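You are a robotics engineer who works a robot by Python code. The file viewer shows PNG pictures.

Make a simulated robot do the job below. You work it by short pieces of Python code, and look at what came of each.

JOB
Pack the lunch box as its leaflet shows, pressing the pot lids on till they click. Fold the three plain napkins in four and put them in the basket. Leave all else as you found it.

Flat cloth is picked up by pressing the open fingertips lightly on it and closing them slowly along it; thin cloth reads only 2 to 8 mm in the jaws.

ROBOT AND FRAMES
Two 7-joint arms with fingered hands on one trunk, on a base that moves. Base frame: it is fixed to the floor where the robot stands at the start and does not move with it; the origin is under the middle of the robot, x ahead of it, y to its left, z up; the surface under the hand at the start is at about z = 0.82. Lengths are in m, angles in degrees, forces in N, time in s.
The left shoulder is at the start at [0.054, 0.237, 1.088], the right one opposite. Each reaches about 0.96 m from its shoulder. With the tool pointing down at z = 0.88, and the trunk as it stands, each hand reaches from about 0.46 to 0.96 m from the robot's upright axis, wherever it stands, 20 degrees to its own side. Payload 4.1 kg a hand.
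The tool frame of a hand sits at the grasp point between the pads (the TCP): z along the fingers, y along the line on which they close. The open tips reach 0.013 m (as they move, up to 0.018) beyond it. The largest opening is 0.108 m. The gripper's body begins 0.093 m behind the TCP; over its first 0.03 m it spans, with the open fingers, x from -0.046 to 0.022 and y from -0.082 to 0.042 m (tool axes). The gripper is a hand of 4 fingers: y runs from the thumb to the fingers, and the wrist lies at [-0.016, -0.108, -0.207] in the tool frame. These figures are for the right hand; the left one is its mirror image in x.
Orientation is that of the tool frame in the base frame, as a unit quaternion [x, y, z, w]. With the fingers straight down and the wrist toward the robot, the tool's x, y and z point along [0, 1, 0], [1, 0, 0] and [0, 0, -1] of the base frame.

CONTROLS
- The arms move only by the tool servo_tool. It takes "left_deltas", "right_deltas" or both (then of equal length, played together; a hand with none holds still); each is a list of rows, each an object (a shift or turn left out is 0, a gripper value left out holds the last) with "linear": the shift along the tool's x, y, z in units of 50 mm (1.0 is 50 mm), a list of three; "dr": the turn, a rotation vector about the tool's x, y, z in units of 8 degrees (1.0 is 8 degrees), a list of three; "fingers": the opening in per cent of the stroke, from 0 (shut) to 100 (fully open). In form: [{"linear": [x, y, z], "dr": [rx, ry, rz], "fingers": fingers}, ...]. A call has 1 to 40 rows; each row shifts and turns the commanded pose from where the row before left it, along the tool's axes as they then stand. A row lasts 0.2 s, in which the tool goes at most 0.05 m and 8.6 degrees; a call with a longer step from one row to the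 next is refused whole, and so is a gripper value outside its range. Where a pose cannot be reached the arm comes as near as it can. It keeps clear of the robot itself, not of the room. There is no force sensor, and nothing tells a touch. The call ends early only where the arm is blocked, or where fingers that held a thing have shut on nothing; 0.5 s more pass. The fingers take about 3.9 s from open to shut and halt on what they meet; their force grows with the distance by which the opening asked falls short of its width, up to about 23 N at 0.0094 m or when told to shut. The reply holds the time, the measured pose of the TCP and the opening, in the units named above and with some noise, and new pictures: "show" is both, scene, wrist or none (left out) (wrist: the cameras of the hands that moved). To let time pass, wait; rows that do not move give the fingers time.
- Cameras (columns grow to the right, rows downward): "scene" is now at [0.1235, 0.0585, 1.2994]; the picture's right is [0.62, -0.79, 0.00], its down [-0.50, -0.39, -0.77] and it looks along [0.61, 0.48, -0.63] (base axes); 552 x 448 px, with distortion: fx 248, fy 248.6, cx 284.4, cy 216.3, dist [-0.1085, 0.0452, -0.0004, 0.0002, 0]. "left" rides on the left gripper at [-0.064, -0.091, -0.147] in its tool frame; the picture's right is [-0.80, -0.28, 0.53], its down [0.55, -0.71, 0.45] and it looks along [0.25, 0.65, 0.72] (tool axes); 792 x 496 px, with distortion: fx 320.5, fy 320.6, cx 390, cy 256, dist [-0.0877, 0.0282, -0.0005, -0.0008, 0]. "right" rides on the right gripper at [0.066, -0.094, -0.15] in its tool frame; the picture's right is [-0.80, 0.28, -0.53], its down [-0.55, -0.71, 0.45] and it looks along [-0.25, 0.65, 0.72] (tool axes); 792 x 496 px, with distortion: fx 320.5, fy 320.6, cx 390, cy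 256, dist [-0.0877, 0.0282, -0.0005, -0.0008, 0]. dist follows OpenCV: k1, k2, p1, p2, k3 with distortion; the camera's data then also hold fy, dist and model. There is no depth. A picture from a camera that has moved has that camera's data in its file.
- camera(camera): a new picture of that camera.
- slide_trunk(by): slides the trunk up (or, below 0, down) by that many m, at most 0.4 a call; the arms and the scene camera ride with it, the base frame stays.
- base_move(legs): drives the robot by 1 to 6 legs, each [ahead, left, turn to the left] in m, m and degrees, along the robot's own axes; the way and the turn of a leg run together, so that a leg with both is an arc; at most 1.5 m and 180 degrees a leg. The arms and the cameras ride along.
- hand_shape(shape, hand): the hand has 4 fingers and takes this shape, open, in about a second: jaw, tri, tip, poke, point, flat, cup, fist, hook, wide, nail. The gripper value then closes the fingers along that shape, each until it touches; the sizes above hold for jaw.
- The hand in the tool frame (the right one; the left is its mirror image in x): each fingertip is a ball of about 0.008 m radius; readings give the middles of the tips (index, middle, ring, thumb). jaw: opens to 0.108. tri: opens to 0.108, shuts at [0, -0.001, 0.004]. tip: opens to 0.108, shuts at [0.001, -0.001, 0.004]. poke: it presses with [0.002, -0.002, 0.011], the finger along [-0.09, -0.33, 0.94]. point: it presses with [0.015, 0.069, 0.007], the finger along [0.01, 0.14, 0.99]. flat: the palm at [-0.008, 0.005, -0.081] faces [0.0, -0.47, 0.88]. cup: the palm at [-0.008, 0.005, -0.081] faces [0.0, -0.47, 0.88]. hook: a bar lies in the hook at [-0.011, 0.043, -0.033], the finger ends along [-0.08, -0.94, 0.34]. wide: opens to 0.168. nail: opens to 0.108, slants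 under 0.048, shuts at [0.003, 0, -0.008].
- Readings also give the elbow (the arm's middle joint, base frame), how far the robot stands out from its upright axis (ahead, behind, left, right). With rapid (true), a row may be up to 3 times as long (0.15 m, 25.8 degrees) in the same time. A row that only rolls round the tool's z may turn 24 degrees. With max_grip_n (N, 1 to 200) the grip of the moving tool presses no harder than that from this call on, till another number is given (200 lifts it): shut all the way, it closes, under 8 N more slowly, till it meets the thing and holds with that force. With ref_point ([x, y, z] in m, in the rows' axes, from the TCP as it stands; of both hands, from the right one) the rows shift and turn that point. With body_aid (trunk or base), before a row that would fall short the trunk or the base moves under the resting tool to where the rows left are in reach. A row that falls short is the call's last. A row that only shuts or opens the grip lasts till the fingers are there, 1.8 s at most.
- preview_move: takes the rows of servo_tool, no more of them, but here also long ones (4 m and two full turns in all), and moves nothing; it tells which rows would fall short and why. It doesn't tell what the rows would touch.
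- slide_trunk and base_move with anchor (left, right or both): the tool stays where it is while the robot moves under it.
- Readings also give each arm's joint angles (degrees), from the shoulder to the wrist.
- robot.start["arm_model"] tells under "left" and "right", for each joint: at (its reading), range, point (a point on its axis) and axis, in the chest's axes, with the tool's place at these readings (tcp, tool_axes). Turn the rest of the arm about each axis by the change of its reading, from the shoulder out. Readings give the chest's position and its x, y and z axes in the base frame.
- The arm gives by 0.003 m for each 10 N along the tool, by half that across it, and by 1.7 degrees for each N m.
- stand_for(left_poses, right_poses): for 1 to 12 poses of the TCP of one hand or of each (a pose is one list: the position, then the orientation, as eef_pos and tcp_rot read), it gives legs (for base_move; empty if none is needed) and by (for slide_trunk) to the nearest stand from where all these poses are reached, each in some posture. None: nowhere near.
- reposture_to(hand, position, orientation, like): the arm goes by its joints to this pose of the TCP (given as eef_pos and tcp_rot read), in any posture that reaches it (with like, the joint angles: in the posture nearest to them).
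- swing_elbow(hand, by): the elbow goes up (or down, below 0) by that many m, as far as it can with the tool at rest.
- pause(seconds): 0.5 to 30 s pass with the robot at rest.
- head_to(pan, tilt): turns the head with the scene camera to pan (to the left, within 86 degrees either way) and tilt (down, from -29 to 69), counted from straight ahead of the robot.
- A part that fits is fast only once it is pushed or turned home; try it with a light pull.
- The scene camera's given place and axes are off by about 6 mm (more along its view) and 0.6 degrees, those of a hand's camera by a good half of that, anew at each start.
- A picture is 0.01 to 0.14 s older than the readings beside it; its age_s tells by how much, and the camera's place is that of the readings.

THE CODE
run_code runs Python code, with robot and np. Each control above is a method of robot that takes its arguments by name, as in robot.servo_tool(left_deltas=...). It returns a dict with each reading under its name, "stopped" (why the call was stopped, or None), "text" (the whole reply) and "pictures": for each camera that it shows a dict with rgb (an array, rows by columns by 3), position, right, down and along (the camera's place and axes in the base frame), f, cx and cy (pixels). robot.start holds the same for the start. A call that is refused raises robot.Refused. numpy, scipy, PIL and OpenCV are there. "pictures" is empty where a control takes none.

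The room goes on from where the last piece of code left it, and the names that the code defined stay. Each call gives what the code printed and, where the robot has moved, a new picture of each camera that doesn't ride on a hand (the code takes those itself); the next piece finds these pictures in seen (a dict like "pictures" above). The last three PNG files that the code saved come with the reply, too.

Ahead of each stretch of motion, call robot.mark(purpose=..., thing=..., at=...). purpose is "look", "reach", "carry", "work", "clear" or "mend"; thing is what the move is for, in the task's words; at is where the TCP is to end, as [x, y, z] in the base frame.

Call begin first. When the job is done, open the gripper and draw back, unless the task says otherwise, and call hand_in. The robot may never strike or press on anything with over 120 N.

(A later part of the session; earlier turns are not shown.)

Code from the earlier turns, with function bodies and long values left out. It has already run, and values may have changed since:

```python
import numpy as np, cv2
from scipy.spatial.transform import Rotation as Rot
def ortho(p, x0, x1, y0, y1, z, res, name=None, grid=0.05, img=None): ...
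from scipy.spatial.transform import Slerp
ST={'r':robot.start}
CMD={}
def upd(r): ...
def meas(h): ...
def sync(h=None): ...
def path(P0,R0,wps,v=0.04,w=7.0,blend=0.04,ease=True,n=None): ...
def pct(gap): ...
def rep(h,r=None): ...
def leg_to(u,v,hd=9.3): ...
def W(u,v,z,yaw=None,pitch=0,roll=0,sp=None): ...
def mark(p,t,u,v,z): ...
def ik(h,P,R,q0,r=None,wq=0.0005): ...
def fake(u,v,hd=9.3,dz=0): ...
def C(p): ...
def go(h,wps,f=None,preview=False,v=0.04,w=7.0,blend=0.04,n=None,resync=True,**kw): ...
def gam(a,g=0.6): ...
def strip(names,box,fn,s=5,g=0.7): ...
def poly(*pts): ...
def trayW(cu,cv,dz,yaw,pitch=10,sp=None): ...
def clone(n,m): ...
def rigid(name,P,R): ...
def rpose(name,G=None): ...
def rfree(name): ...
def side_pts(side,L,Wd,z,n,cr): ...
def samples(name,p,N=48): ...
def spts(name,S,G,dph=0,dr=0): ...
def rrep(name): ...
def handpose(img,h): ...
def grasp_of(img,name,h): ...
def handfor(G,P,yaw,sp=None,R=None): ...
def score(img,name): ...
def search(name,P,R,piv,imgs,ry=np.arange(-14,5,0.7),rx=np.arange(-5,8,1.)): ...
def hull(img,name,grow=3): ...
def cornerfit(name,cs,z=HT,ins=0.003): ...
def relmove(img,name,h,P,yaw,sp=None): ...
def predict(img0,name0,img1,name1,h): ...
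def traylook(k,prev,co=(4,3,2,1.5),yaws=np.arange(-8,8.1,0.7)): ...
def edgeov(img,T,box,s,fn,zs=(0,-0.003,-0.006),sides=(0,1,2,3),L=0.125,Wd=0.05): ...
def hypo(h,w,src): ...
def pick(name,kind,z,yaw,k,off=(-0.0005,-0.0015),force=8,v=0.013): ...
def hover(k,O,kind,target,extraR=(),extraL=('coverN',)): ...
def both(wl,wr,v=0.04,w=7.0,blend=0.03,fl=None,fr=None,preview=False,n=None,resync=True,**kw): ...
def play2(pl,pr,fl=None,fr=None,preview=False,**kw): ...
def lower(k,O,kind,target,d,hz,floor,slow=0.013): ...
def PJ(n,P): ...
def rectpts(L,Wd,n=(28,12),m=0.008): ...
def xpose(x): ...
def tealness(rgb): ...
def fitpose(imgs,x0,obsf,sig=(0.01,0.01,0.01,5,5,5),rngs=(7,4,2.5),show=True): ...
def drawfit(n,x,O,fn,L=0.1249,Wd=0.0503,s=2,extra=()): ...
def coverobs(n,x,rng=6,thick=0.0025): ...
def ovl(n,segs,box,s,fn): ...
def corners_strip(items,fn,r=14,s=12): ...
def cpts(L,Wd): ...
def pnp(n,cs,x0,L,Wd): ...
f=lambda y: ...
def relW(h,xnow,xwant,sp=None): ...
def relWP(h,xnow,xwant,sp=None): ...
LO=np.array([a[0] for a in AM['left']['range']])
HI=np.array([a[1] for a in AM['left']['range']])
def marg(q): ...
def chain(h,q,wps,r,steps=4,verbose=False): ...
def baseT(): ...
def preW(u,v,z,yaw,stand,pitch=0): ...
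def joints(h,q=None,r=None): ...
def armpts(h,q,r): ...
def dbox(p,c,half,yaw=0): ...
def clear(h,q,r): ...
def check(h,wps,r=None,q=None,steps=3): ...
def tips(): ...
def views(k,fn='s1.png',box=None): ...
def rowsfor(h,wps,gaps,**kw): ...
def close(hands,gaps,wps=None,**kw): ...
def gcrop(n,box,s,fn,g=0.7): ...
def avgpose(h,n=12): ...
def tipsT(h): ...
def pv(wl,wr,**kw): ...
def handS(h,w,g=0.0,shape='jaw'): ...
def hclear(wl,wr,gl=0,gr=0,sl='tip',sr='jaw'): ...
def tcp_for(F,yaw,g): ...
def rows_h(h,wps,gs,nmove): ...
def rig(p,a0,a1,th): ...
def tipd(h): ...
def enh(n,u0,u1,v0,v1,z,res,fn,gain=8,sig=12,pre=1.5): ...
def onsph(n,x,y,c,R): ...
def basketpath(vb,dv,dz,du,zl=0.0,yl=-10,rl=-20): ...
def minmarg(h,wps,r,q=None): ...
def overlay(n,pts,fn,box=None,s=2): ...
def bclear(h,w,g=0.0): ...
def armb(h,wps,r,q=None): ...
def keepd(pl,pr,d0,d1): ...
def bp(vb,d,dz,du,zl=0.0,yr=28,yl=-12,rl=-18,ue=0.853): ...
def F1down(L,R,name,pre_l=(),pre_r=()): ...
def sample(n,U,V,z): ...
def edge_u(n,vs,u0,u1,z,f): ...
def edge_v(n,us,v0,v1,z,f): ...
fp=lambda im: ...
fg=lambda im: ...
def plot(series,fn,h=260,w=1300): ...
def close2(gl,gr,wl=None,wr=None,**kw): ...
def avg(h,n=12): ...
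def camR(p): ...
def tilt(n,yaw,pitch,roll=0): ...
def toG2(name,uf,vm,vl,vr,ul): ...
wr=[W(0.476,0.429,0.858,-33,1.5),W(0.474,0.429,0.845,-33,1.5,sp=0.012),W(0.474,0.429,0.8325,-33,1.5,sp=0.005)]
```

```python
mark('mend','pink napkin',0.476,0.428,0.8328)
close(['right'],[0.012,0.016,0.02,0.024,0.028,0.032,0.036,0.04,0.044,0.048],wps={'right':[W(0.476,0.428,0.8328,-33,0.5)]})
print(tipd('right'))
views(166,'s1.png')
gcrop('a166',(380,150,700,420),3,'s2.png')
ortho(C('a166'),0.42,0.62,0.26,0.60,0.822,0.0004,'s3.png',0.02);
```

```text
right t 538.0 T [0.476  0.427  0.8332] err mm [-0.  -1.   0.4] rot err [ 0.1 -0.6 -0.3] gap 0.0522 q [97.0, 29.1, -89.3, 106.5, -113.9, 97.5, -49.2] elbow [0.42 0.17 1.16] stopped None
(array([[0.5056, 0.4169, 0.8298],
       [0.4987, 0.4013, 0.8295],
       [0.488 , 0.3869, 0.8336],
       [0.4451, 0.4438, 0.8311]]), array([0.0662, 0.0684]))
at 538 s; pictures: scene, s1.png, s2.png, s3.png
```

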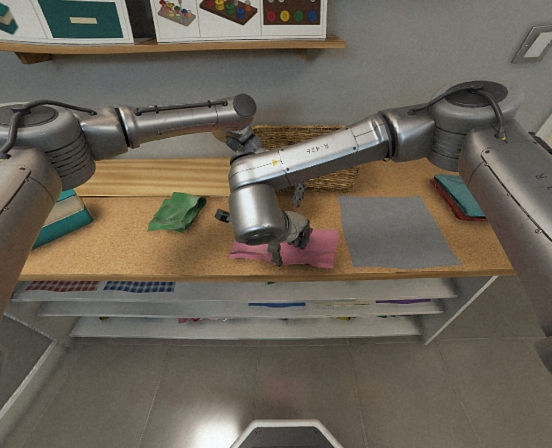

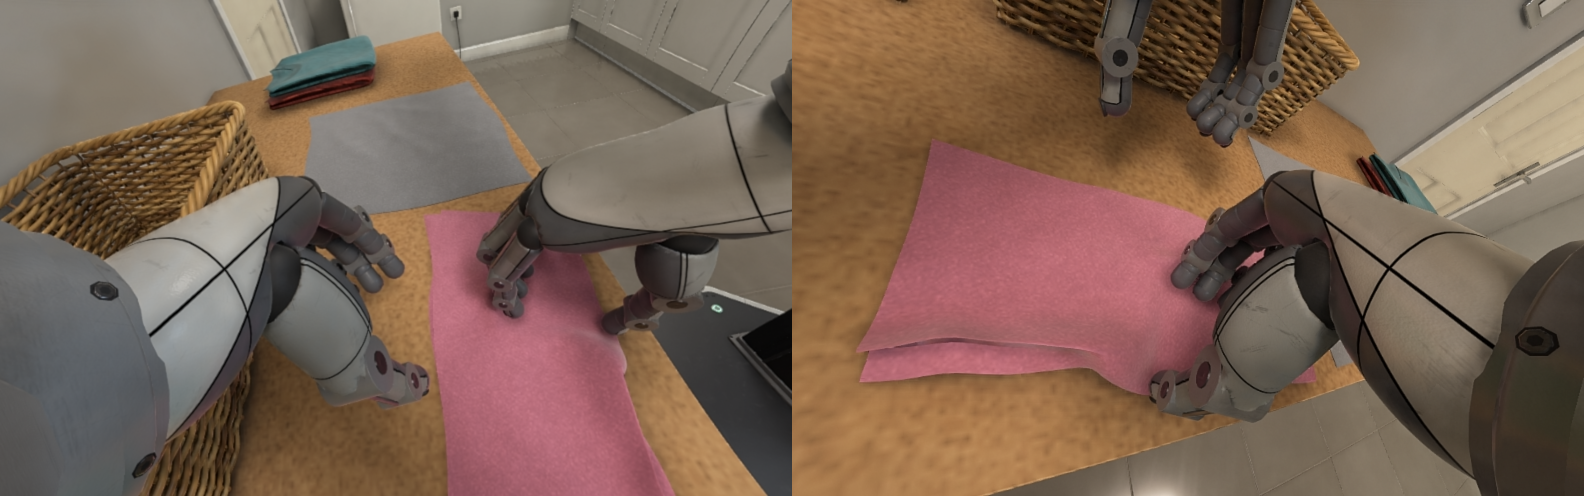

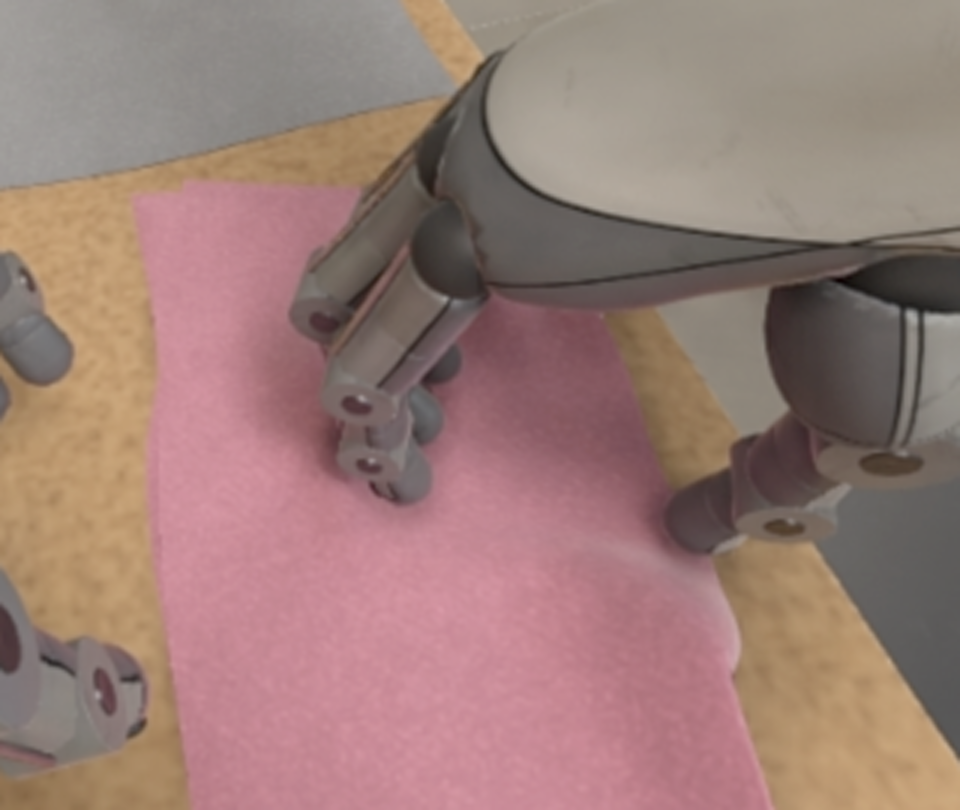

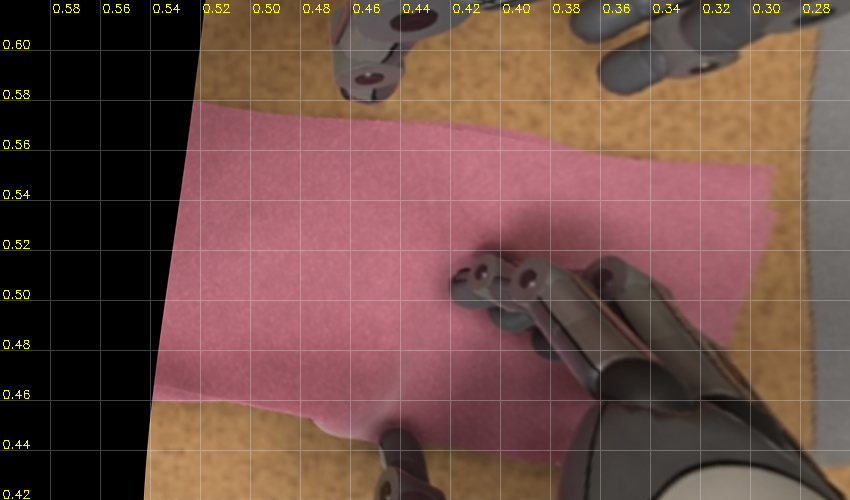

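```python
print([j['range'] for j in robot.start['arm_model']['right']['joints']] if 'joints' in robot.start['arm_model']['right'] else robot.start['arm_model']['right'].keys())
def trymarg(h,ws,r,steps=6):
    q=np.array(ST['r'][h+'_joint angles']); prev=meas(h); out=[]
    q,e=ik(h,prev[0],prev[1],q,r)
    for w in ws:
        for t in np.linspace(0,1,steps+1)[1:]:
            P=prev[0]+(w[0]-prev[0])*t; R=Slerp([0,1],Rot.concatenate([prev[1],w[1]]))(t)
            q,e=ik(h,P,R,q,r)
        prev=w; out.append((round(marg(q)),round(float(e),2)))
    return out,q.round()
for su,sv in [(-0.052,0.432),(-0.15,0.432),(-0.22,0.432),(-0.052,0.6),(-0.15,0.6),(-0.052,0.75),(-0.12,0.7),(-0.2,0.6)]:
    r=fake(su,sv)
    print(su,sv,trymarg('right',[W(0.46,0.43,0.833,y,1) for y in (-45,-60,-75,-90)],r), trymarg('left',[W(0.555,0.43,0.85,y,0,-30) for y in (-80,-100)],r)[0])
```

```text
dict_keys(['at', 'range', 'point', 'axis', 'slides', 'tcp', 'tool_axes'])
-0.052 0.432 ([(12, 0.0), (6, 0.0), (2, 0.0), (0, 0.0)], array([ 92.,  19., -86.,  82., -92., 115., -11.])) [(25, 0.0), (25, 0.0)]
-0.15 0.432 ([(18, 0.0), (12, 0.0), (6, 0.0), (1, 0.0)], array([  93.,   16.,  -86.,   61., -100.,  114.,  -30.])) [(8, 0.0), (11, 2.74)]
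-0.22 0.432 ([(23, 0.0), (16, 0.0), (10, 0.0), (5, 0.0)], array([  94.,    9.,  -86.,   39., -105.,  110.,  -46.])) [(19, 4.31), (19, 7.29)]
-0.052 0.6 ([(19, 0.0), (13, 0.0), (8, 0.0), (5, 0.0)], array([ 90.,  43., -90., 102., -96., 110., -15.])) [(28, 0.0), (17, 0.02)]
-0.15 0.6 ([(26, 0.0), (18, 0.0), (12, 0.0), (7, 0.0)], array([  91.,   39.,  -91.,   82., -100.,  108.,  -32.])) [(19, 2.56), (19, 5.88)]
-0.052 0.75 ([(19, 0.0), (23, 0.0), (17, 0.0), (13, 0.0)], array([  89.,   64.,  -96.,  109., -102.,  102.,  -28.])) [(8, 1.47), (7, 4.98)]
-0.12 0.7 ([(31, 0.0), (23, 0.0), (17, 0.0), (12, 0.0)], array([  90.,   54.,  -94.,   94., -102.,  103.,  -33.])) [(14, 3.52), (13, 6.96)]
-0.2 0.6 ([(29, 0.0), (21, 0.0), (14, 0.0), (9, 0.0)], array([  91.,   35.,  -91.,   70., -103.,  106.,  -40.])) [(19, 5.59), (19, 8.89)]
at 538 s; pictures: none, as the robot has not moved
```

```python
print(LO,HI)
for su,sv,dz in [(-0.052,0.432,0.05),(-0.052,0.432,0.1),(-0.052,0.55,0),(-0.052,0.55,0.05),(-0.03,0.6,0.05),(-0.052,0.6,0)]:
    r=fake(su,sv,dz=dz)
    print(su,sv,dz,trymarg('right',[W(0.46,0.43,0.833,y,1) for y in (-45,-60,-75,-85)],r), trymarg('left',[W(0.555,0.43,0.85,y,0,-30) for y in (-80,-100)],r)[0])
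for yr,rr in [(-80,0),(-80,10),(-65,0),(-50,0),(-35,0),(-50,15),(-35,15)]:
    print(yr,rr,[hclear(W(0.55,0.43,0.85,yl,0,rl),W(0.46,0.43,0.88,yr,0,rr),0.05,0,'jaw','jaw')[0] for yl,rl in [(-80,-22),(-80,-35),(-95,-22),(-95,-35)]], hclear(CMD['left'],W(0.46,0.43,0.833,yr,0,rr),0.06,0.08,'jaw','jaw'))
```

```text
[ -66.  -23. -147.    2. -164. -115. -172.] [170. 147. 147. 144. 164. 115. 172.]
-0.052 0.432 0.05 ([(14, 0.0), (8, 0.0), (4, 0.0), (2, 0.0)], array([  87.,   17.,  -86.,   82., -100.,  113.,  -14.])) [(26, 0.0), (27, 0.0)]
-0.052 0.432 0.1 ([(16, 0.0), (10, 0.0), (6, 0.0), (3, 0.0)], array([  82.,   15.,  -87.,   79., -105.,  112.,  -15.])) [(28, 0.0), (29, 0.0)]
-0.052 0.55 0 ([(16, 0.0), (10, 0.0), (6, 0.0), (4, 0.0)], array([ 91.,  36., -89.,  99., -96., 111., -16.])) [(27, 0.0), (28, 0.0)]
-0.052 0.55 0.05 ([(18, 0.0), (12, 0.0), (8, 0.0), (6, 0.0)], array([  85.,   34.,  -90.,   97., -101.,  109.,  -15.])) [(28, 0.0), (30, 0.0)]
-0.03 0.6 0.05 ([(19, 0.0), (13, 0.0), (9, 0.0), (7, 0.0)], array([  85.,   42.,  -91.,  106., -102.,  108.,  -14.])) [(29, 0.0), (25, 0.0)]
-0.052 0.6 0 ([(19, 0.0), (13, 0.0), (8, 0.0), (6, 0.0)], array([ 90.,  44., -91., 104., -98., 109., -18.])) [(28, 0.0), (17, 0.02)]
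-80 0 [-0.019, 0.014, 0.002, 0.04] (0.043, 0, 0)
-80 10 [0.007, 0.043, 0.031, 0.057] (0.058, 0, 0)
-65 0 [0.01, 0.044, 0.033, 0.052] (0.067, 0, 0)
-50 0 [0.039, 0.059, 0.045, 0.051] (0.062, 16, 14)
-35 0 [0.055, 0.059, 0.047, 0.051] (0.053, 16, 14)
-50 15 [0.061, 0.061, 0.049, 0.053] (0.068, 16, 14)
-35 15 [0.058, 0.061, 0.048, 0.053] (0.057, 16, 14)
at 538 s; pictures: none, as the robot has not moved
```

```python
mark('reach','pink napkin',0.47,0.60,0.875)
go('right',[W(0.476,0.427,0.85,-35,0.5,sp=0.012),W(0.472,0.425,0.878,-44,1)],f=pct(0.052),v=0.02)
r=upd(robot.base_move(legs=[leg_to(-0.052,0.605)])); sync(); print(baseT(), r['stopped'])
rep('left');rep('right')
views(167,'s1.png')
ortho(C('a167'),0.42,0.62,0.26,0.60,0.822,0.0004,'s2.png',0.02)
ortho(C('s167'),0.42,0.62,0.26,0.60,0.822,0.0004,'s3.png',0.02);
```

```text
right t 539.2 T [0.4719 0.4255 0.8772] err mm [-0.1  0.5 -0.8] rot err [-0.1  0.3  0.2] gap 0.051 q [102.7, 28.9, -89.5, 103.2, -103.7, 100.8, -43.2] elbow [0.41 0.18 1.2 ] stopped None
(np.float64(-0.04912942243097353), np.float64(0.6059036720895483), -0.20000000000000107) None
left t 541.1 T [0.5911 0.6073 0.8846] err mm [0. 0. 0.] rot err [0. 0. 0.] gap 0.0591 q [90.6, 39.8, -82.6, 78.1, 135.7, -59.5, -29.2] elbow [0.41 0.95 1.15] stopped None
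right t 541.1 T [0.4725 0.5985 0.8767] err mm [0. 0. 0.] rot err [0. 0. 0.] gap 0.0512 q [102.7, 28.9, -89.5, 103.1, -103.7, 100.8, -43.3] elbow [0.41 0.36 1.2 ] stopped None
at 541 s; pictures: scene, s1.png, s2.png, s3.png
```

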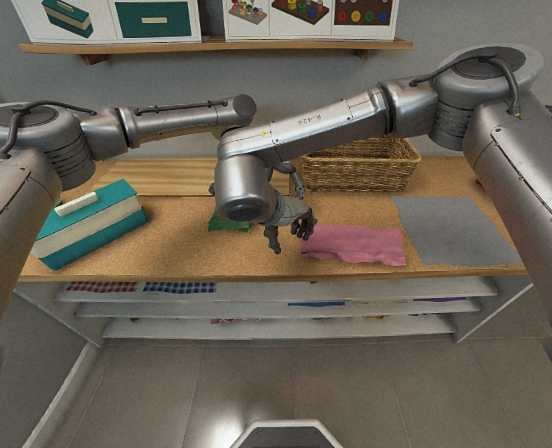

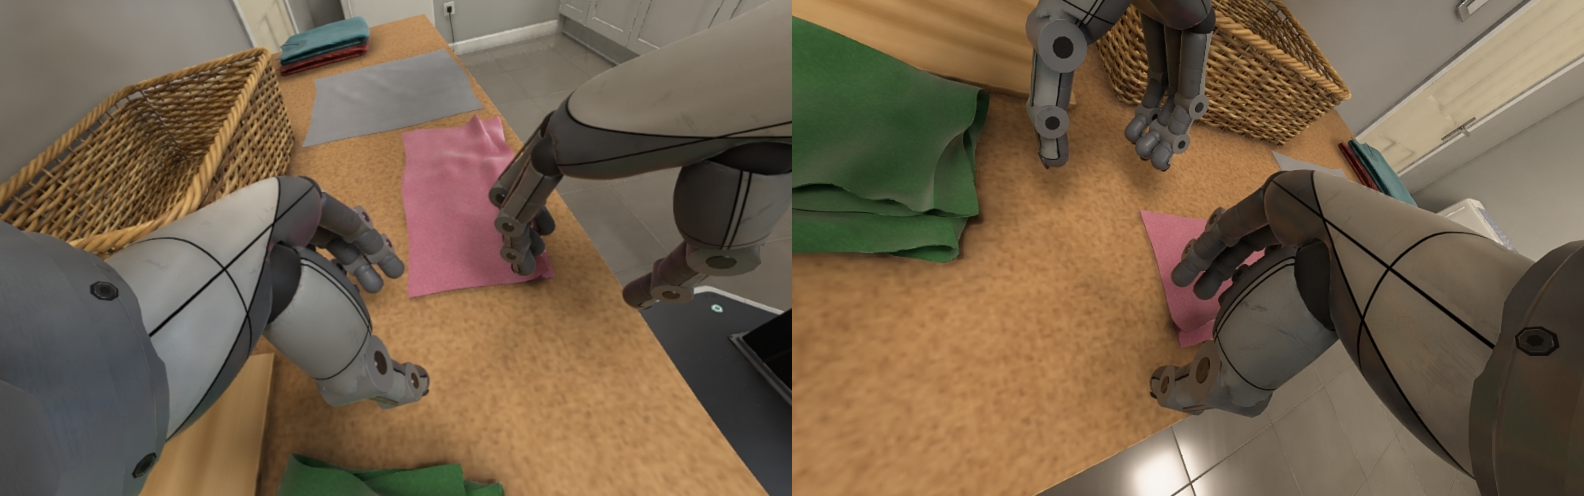

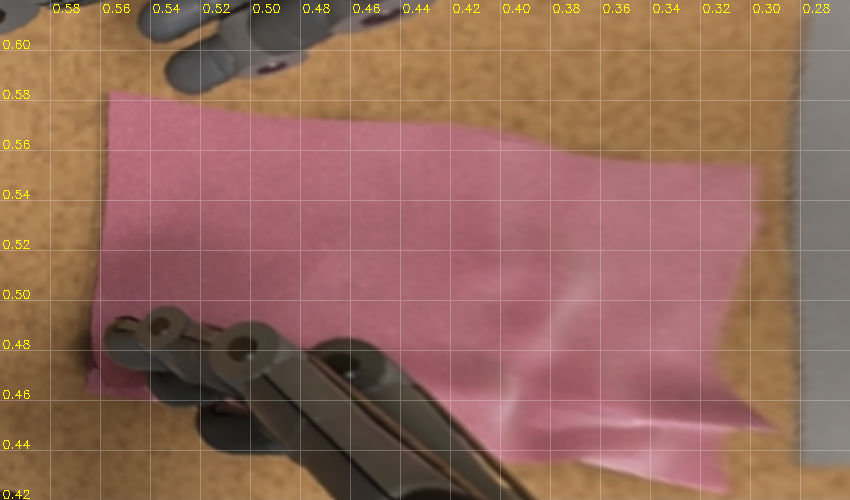

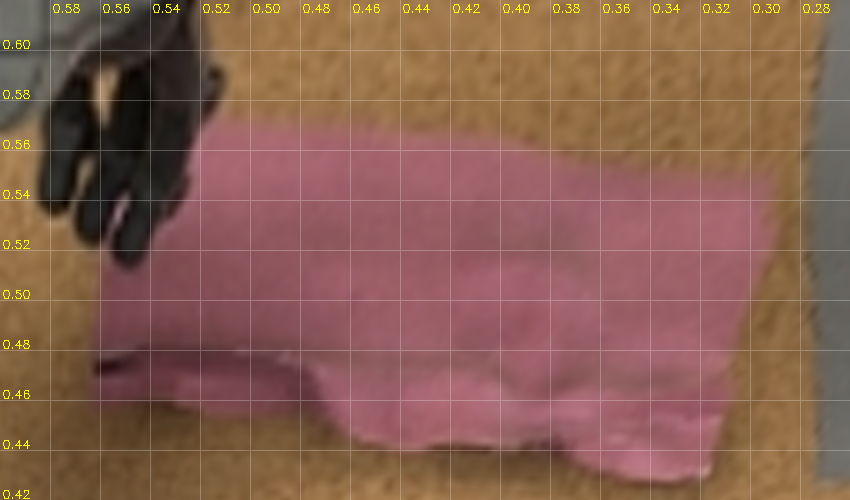

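```python
wr=[W(0.472,0.50,0.878,-72,1),W(0.472,0.44,0.866,-86,0.8),W(0.472,0.438,0.846,-87,0.8,sp=0.012),W(0.472,0.438,0.8318,-87,0.8,sp=0.005)]
wl=[W(0.60,0.53,0.89,-84,0,-26),W(0.595,0.45,0.885,-90,0,-28)]
check('right',wr);check('left',wl)
sync(); n=len(path(*CMD['right'],wr,v=0.035,blend=0.03))
pr=path(*CMD['right'],wr,v=0.035,blend=0.03); pl=path(*CMD['left'],wl,n=n-4); pl=pl+[pl[-1]]*4
hc=[hclear(a,b,0.06,0.07,'jaw','jaw')[0] for a,b in zip(pl,pr)];bc=[bclear('left',a,0.06)[0] for a in pl];print(hc,bc)
print(armb('left',wl,ST['r']))
play2(pl,pr,pct(0.06),pct(0.07),preview=True);
```

```text
right [0.472 0.5   0.878] marg 8 err 0.0 elbow [0.41 0.29 1.19] {}
right [0.472 0.44  0.866] marg 7 err 0.0 elbow [0.4  0.24 1.18] {}
right [0.472 0.438 0.846] marg 8 err 0.0 elbow [0.4  0.24 1.17] {}
right [0.472 0.438 0.832] marg 9 err 0.0 elbow [0.4  0.24 1.16] {}
left [0.6  0.53 0.89] marg 27 err 0.0 elbow [0.43 0.86 1.13] {'basket': np.float64(0.061)}
left [0.595 0.45  0.885] marg 29 err 0.0 elbow [0.41 0.73 1.11] {'basket': np.float64(0.032)}
[0.052, 0.058, 0.065, 0.058, 0.049, 0.041, 0.037, 0.042, 0.045, 0.049, 0.053, 0.054] [0.036, 0.025, 0.019, 0.016, 0.015, 0.015, 0.016, 0.016, 0.016, 0.016, 0.016, 0.016]
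[(27, 0.066, 0.118), (29, 0.033, 0.116)]
['every row is in reach', 'left fingertips at the last pose, as now bent (base frame): [[0.51, 0.501, 0.885], [0.527, 0.505, 0.877], [0.544, 0.506, 0.872], [0.51, 0.578, 0.88]]']
at 541 s; pictures: scene
```

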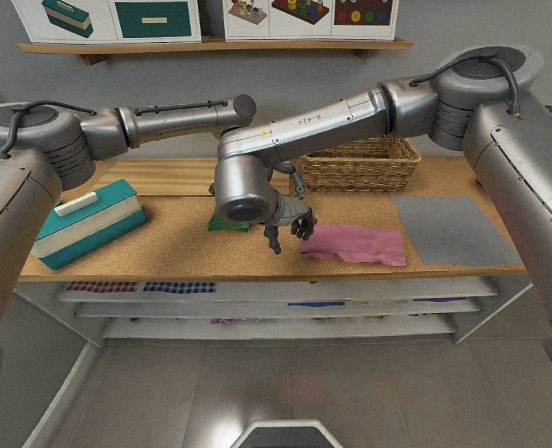

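```python
wl=[W(0.592,0.53,0.89,-84,0,-24),W(0.585,0.45,0.887,-90,0,-26)]
pl=path(*CMD['left'],wl,n=n-4); pl=pl+[pl[-1]]*4
hc=[hclear(a,b,0.06,0.07,'jaw','jaw')[0] for a,b in zip(pl,pr)];bc=[bclear('left',a,0.06)[0] for a in pl];print(min(hc),min(bc)); assert min(hc)>0.012 and min(bc)>0.015
mark('reach','pink napkin',0.472,0.438,0.8318)
play2(pl,pr,pct(0.06),pct(0.07))
print(tipsT('right'))
views(168,'s1.png')
```

```text
0.025 0.026
left t 544.6 T [0.5847 0.4498 0.8865] err mm [-0.3 -0.2 -0.5] rot err [0.3 0.  0.1] gap 0.0591 q [93.1, 12.5, -74.9, 46.8, 134.3, -74.2, -35.0] elbow [0.42 0.77 1.12] stopped None
right t 544.6 T [0.4716 0.4359 0.8332] err mm [-0.4 -2.1  1.4] rot err [ 0.2 -0.  -0. ] gap 0.0697 q [101.4, 42.3, -105.8, 102.6, -89.4, 96.5, -17.2] elbow [0.39 0.26 1.21] stopped None
[[0.4816 0.393  0.8288]
 [0.4643 0.3926 0.8291]
 [0.4469 0.3918 0.8334]
 [0.4639 0.4783 0.8309]]
at 545 s; pictures: scene, s1.png
```

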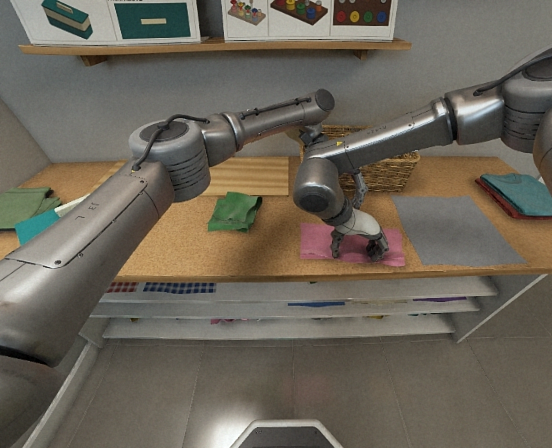

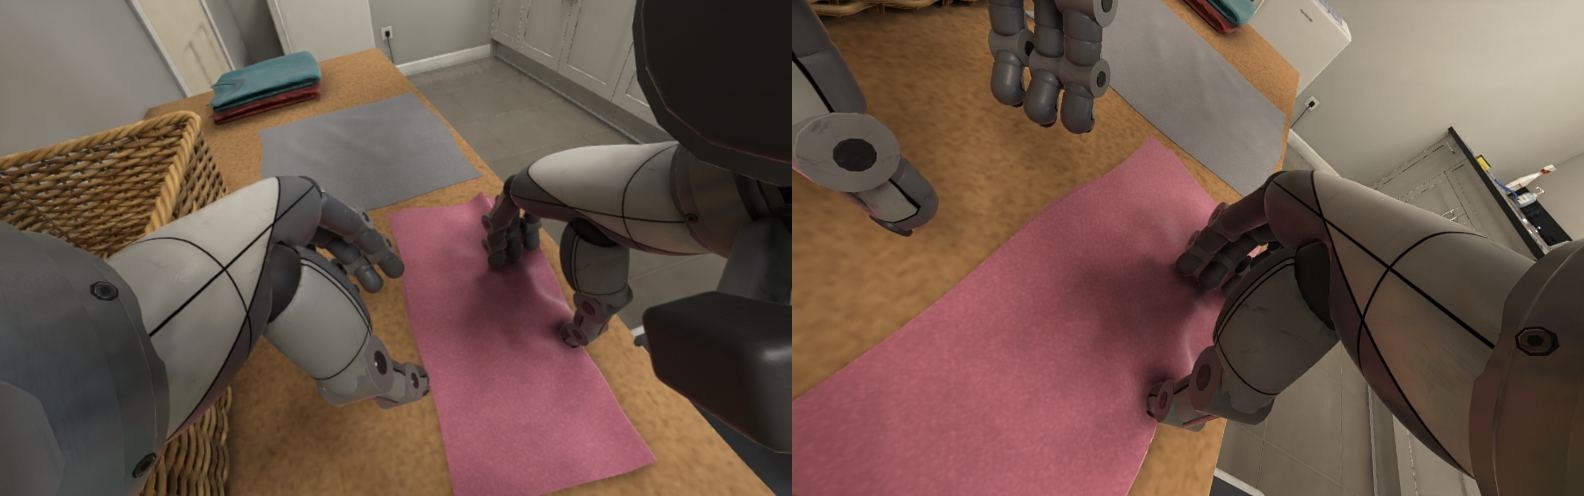

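```python
mark('work','pink napkin',0.472,0.438,0.832)
close(['right'],[0.066,0.062,0.058,0.054,0.05,0.046,0.042,0.038,0.034,0.03])
print(tipsT('right'))
views(169,'s1.png')
gcrop('s169',(280,190,430,290),6,'s2.png')
```

```text
right t 548.3 T [0.4719 0.4354 0.8335] err mm [-0.1 -2.6  1.7] rot err [ 0.1 -0.1 -0. ] gap 0.0304 q [101.5, 42.3, -105.8, 102.6, -89.4, 96.5, -17.1] elbow [0.39 0.26 1.21] stopped None
[[0.4811 0.4139 0.83  ]
 [0.4626 0.4113 0.8298]
 [0.4468 0.4105 0.8343]
 [0.4692 0.4572 0.8308]]
at 549 s; pictures: scene, s1.png, s2.png
```

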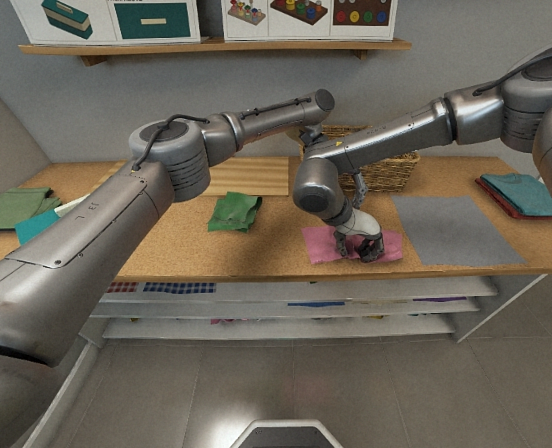

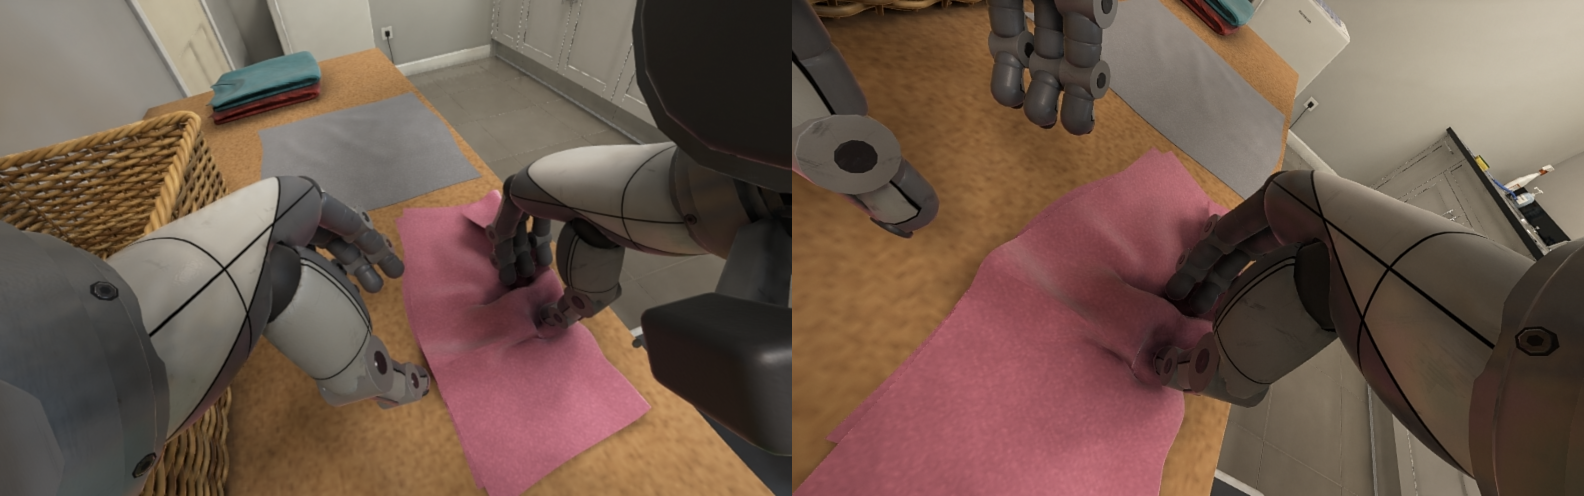

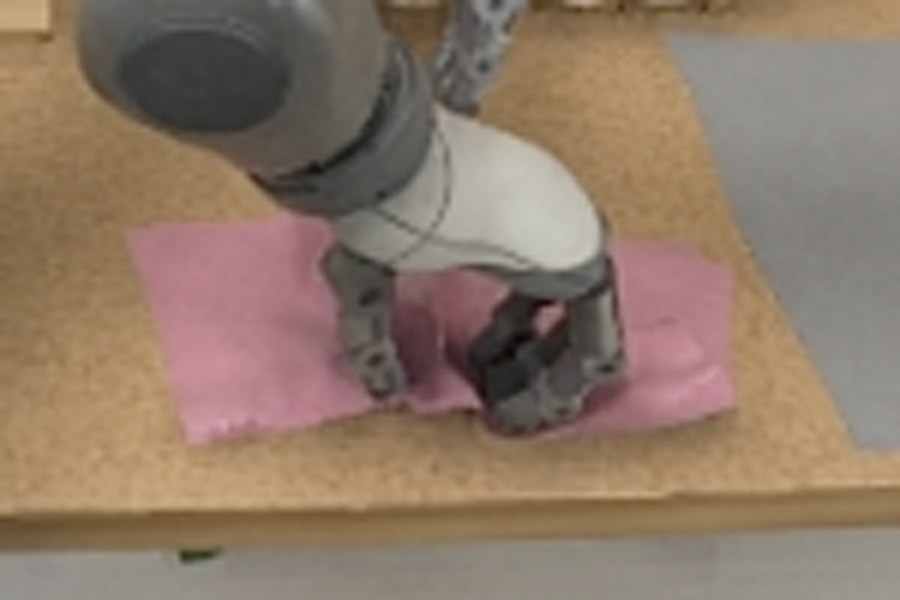

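```python
close(['right'],[0.026,0.022,0.018,0.014,0.01,0.006,0.002,0,0])
print(tipd('right'))
views(170,'s1.png')
gcrop('s170',(280,190,430,290),6,'s2.png')
gcrop('b170',(150,130,480,440),3,'s3.png')
```

```text
right t 551.2 T [0.4721 0.4355 0.8333] err mm [ 0.1 -2.5  1.5] rot err [ 0.  -0.1 -0. ] gap 0.0072 q [101.5, 42.2, -105.9, 102.6, -89.4, 96.6, -17.1] elbow [0.39 0.26 1.21] stopped None
(array([[0.4813, 0.4253, 0.8292],
       [0.4626, 0.4255, 0.8312],
       [0.4453, 0.4279, 0.8333],
       [0.4737, 0.4383, 0.8335]]), array([0.0157, 0.0171]))
at 552 s; pictures: scene, s1.png, s2.png, s3.png
```

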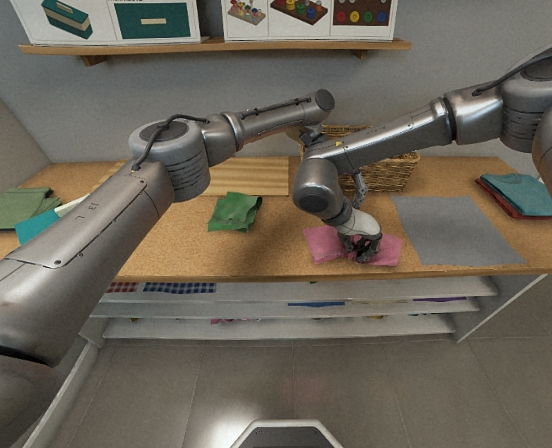

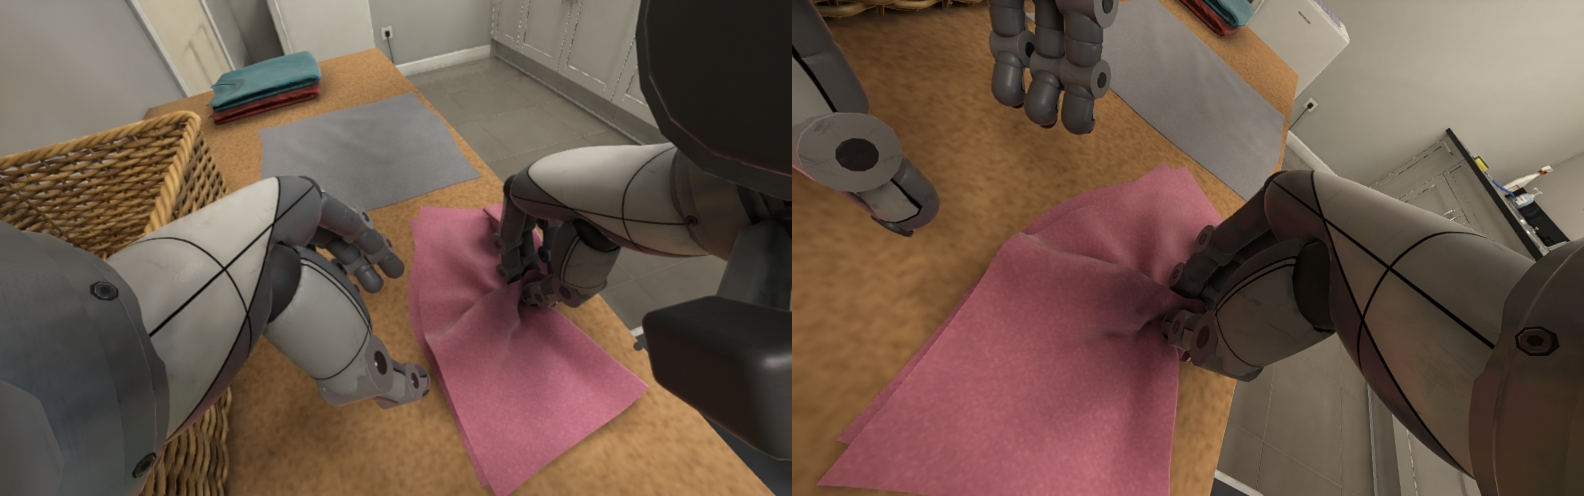

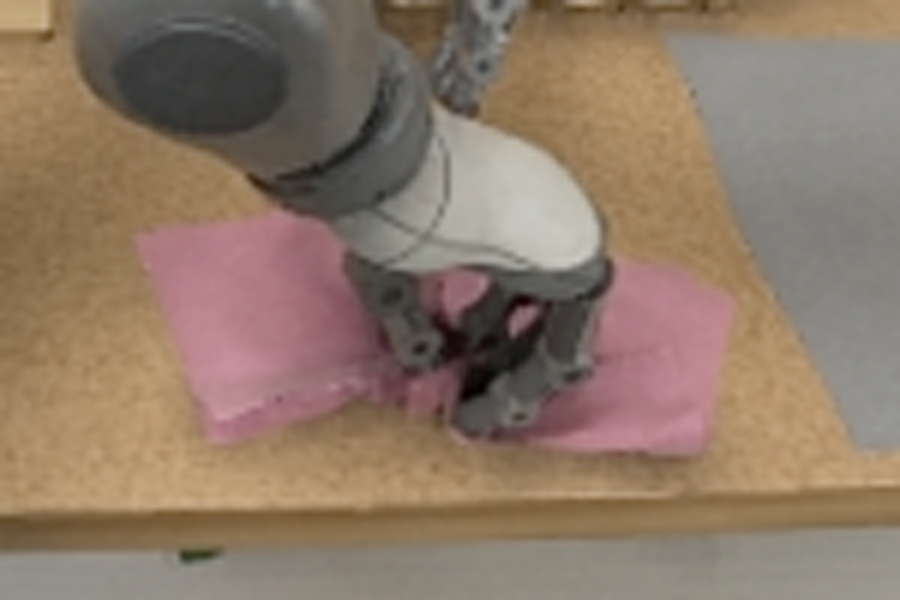

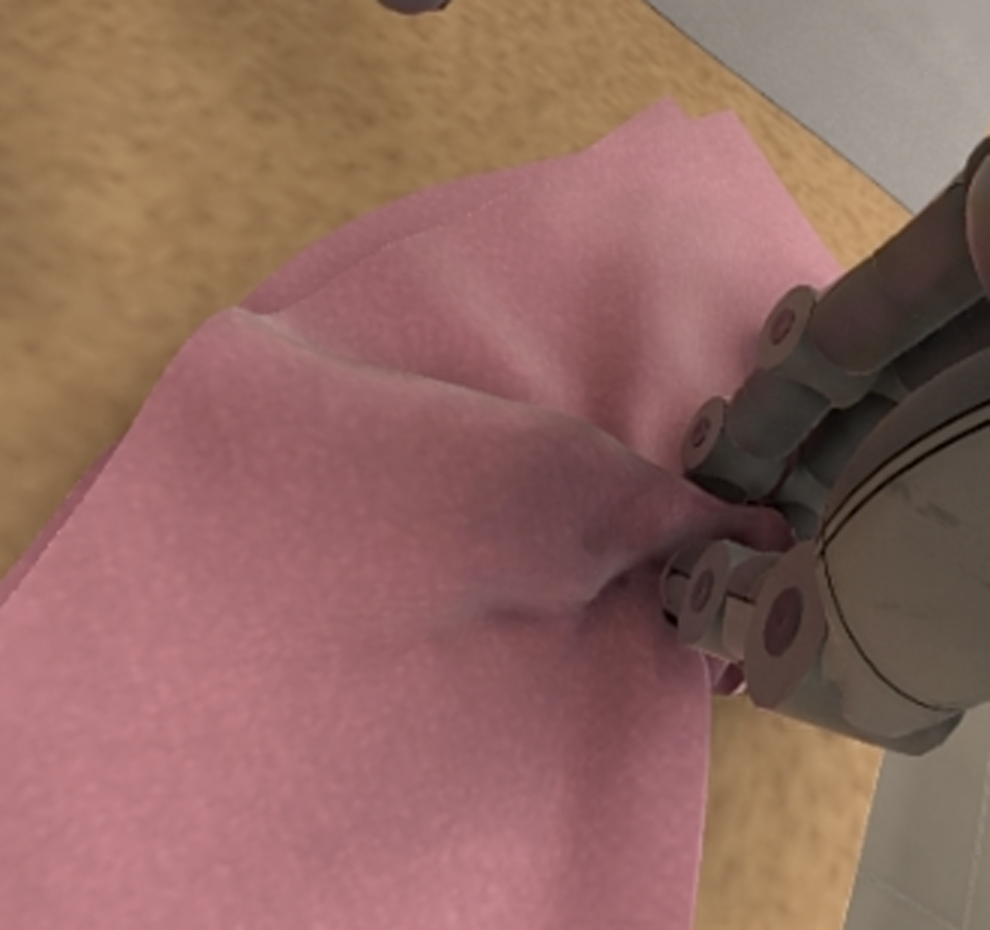

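```python
mark('work','pink napkin',0.474,0.435,0.885)
wr=[W(0.473,0.435,0.85,-85,0.5,sp=0.008),W(0.474,0.435,0.885,-75,0,4,sp=0.012)]
print([hclear(CMD['left'],w,0.06,0,'jaw','jaw') for w in wr])
go('right',wr,v=0.012)
print(tipd('right'))
views(171,'s1.png')
gcrop('s171',(280,170,430,290),6,'s2.png')
```

```text
[(0.034, 0, 0), (0.044, 0, 0)]
right t 554.0 T [0.4741 0.437  0.8829] err mm [ 0.1  2.  -2.1] rot err [-0.1  0.3 -0.3] gap 0.0027 q [106.8, 47.1, -103.4, 110.3, -93.6, 95.7, -23.7] elbow [0.37 0.25 1.25] stopped None
(array([[0.4854, 0.4307, 0.8794],
       [0.4671, 0.4276, 0.8795],
       [0.4488, 0.427 , 0.8817],
       [0.4752, 0.4401, 0.8826]]), array([0.0142, 0.0152]))
at 554 s; pictures: scene, s1.png, s2.png
```

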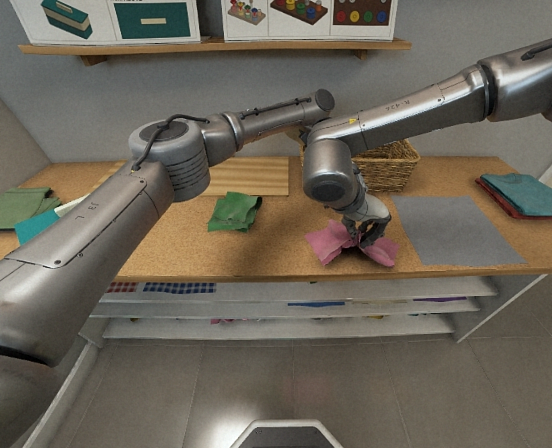

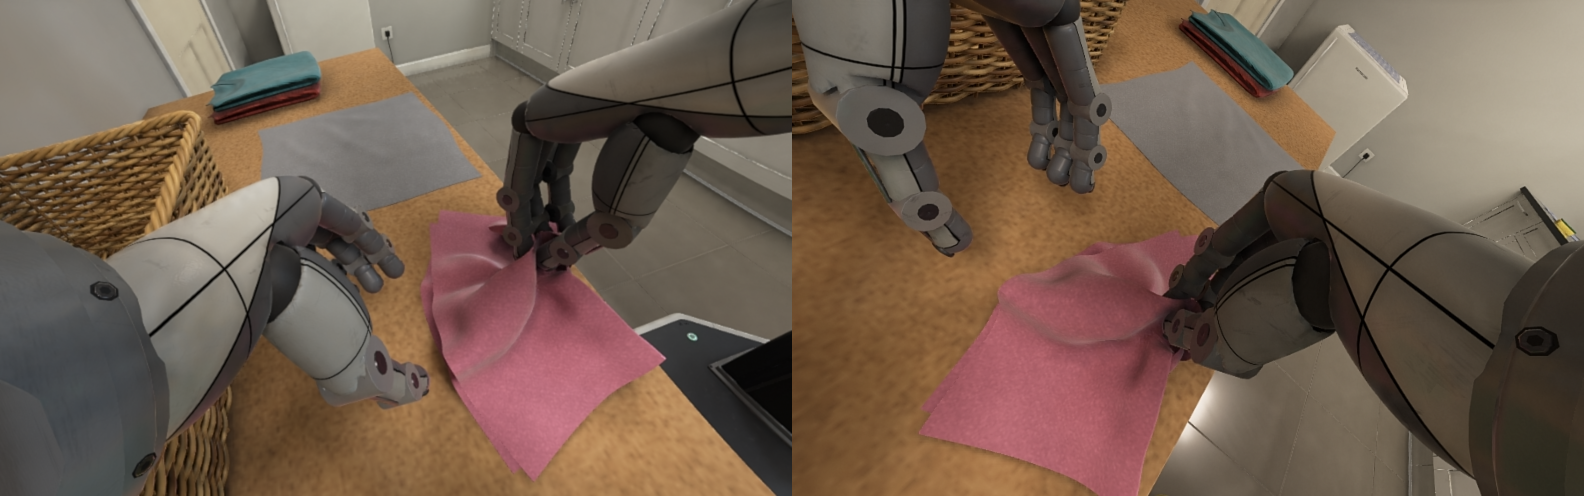

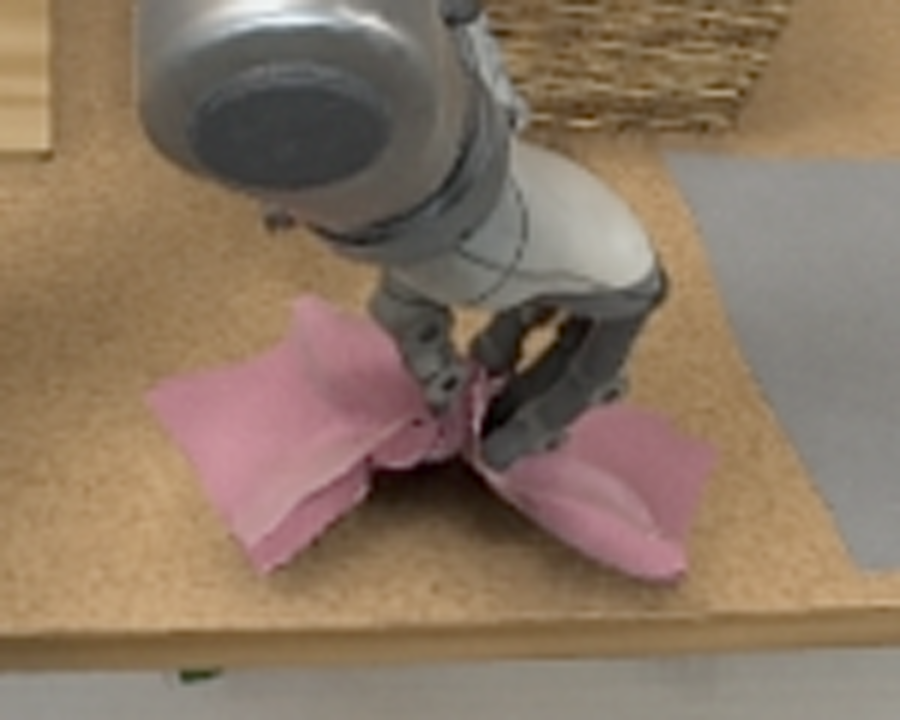

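```python
gcrop('a171',(400,190,680,490),3.3,'s1.png',0.9)
gcrop('b171',(110,210,440,496),3.2,'s2.png',0.9)
ortho(C('b171'),0.42,0.62,0.28,0.60,0.822,0.0004,'s3.png',0.02);
```

```text
at 554 s; pictures: s1.png, s2.png, s3.png
```

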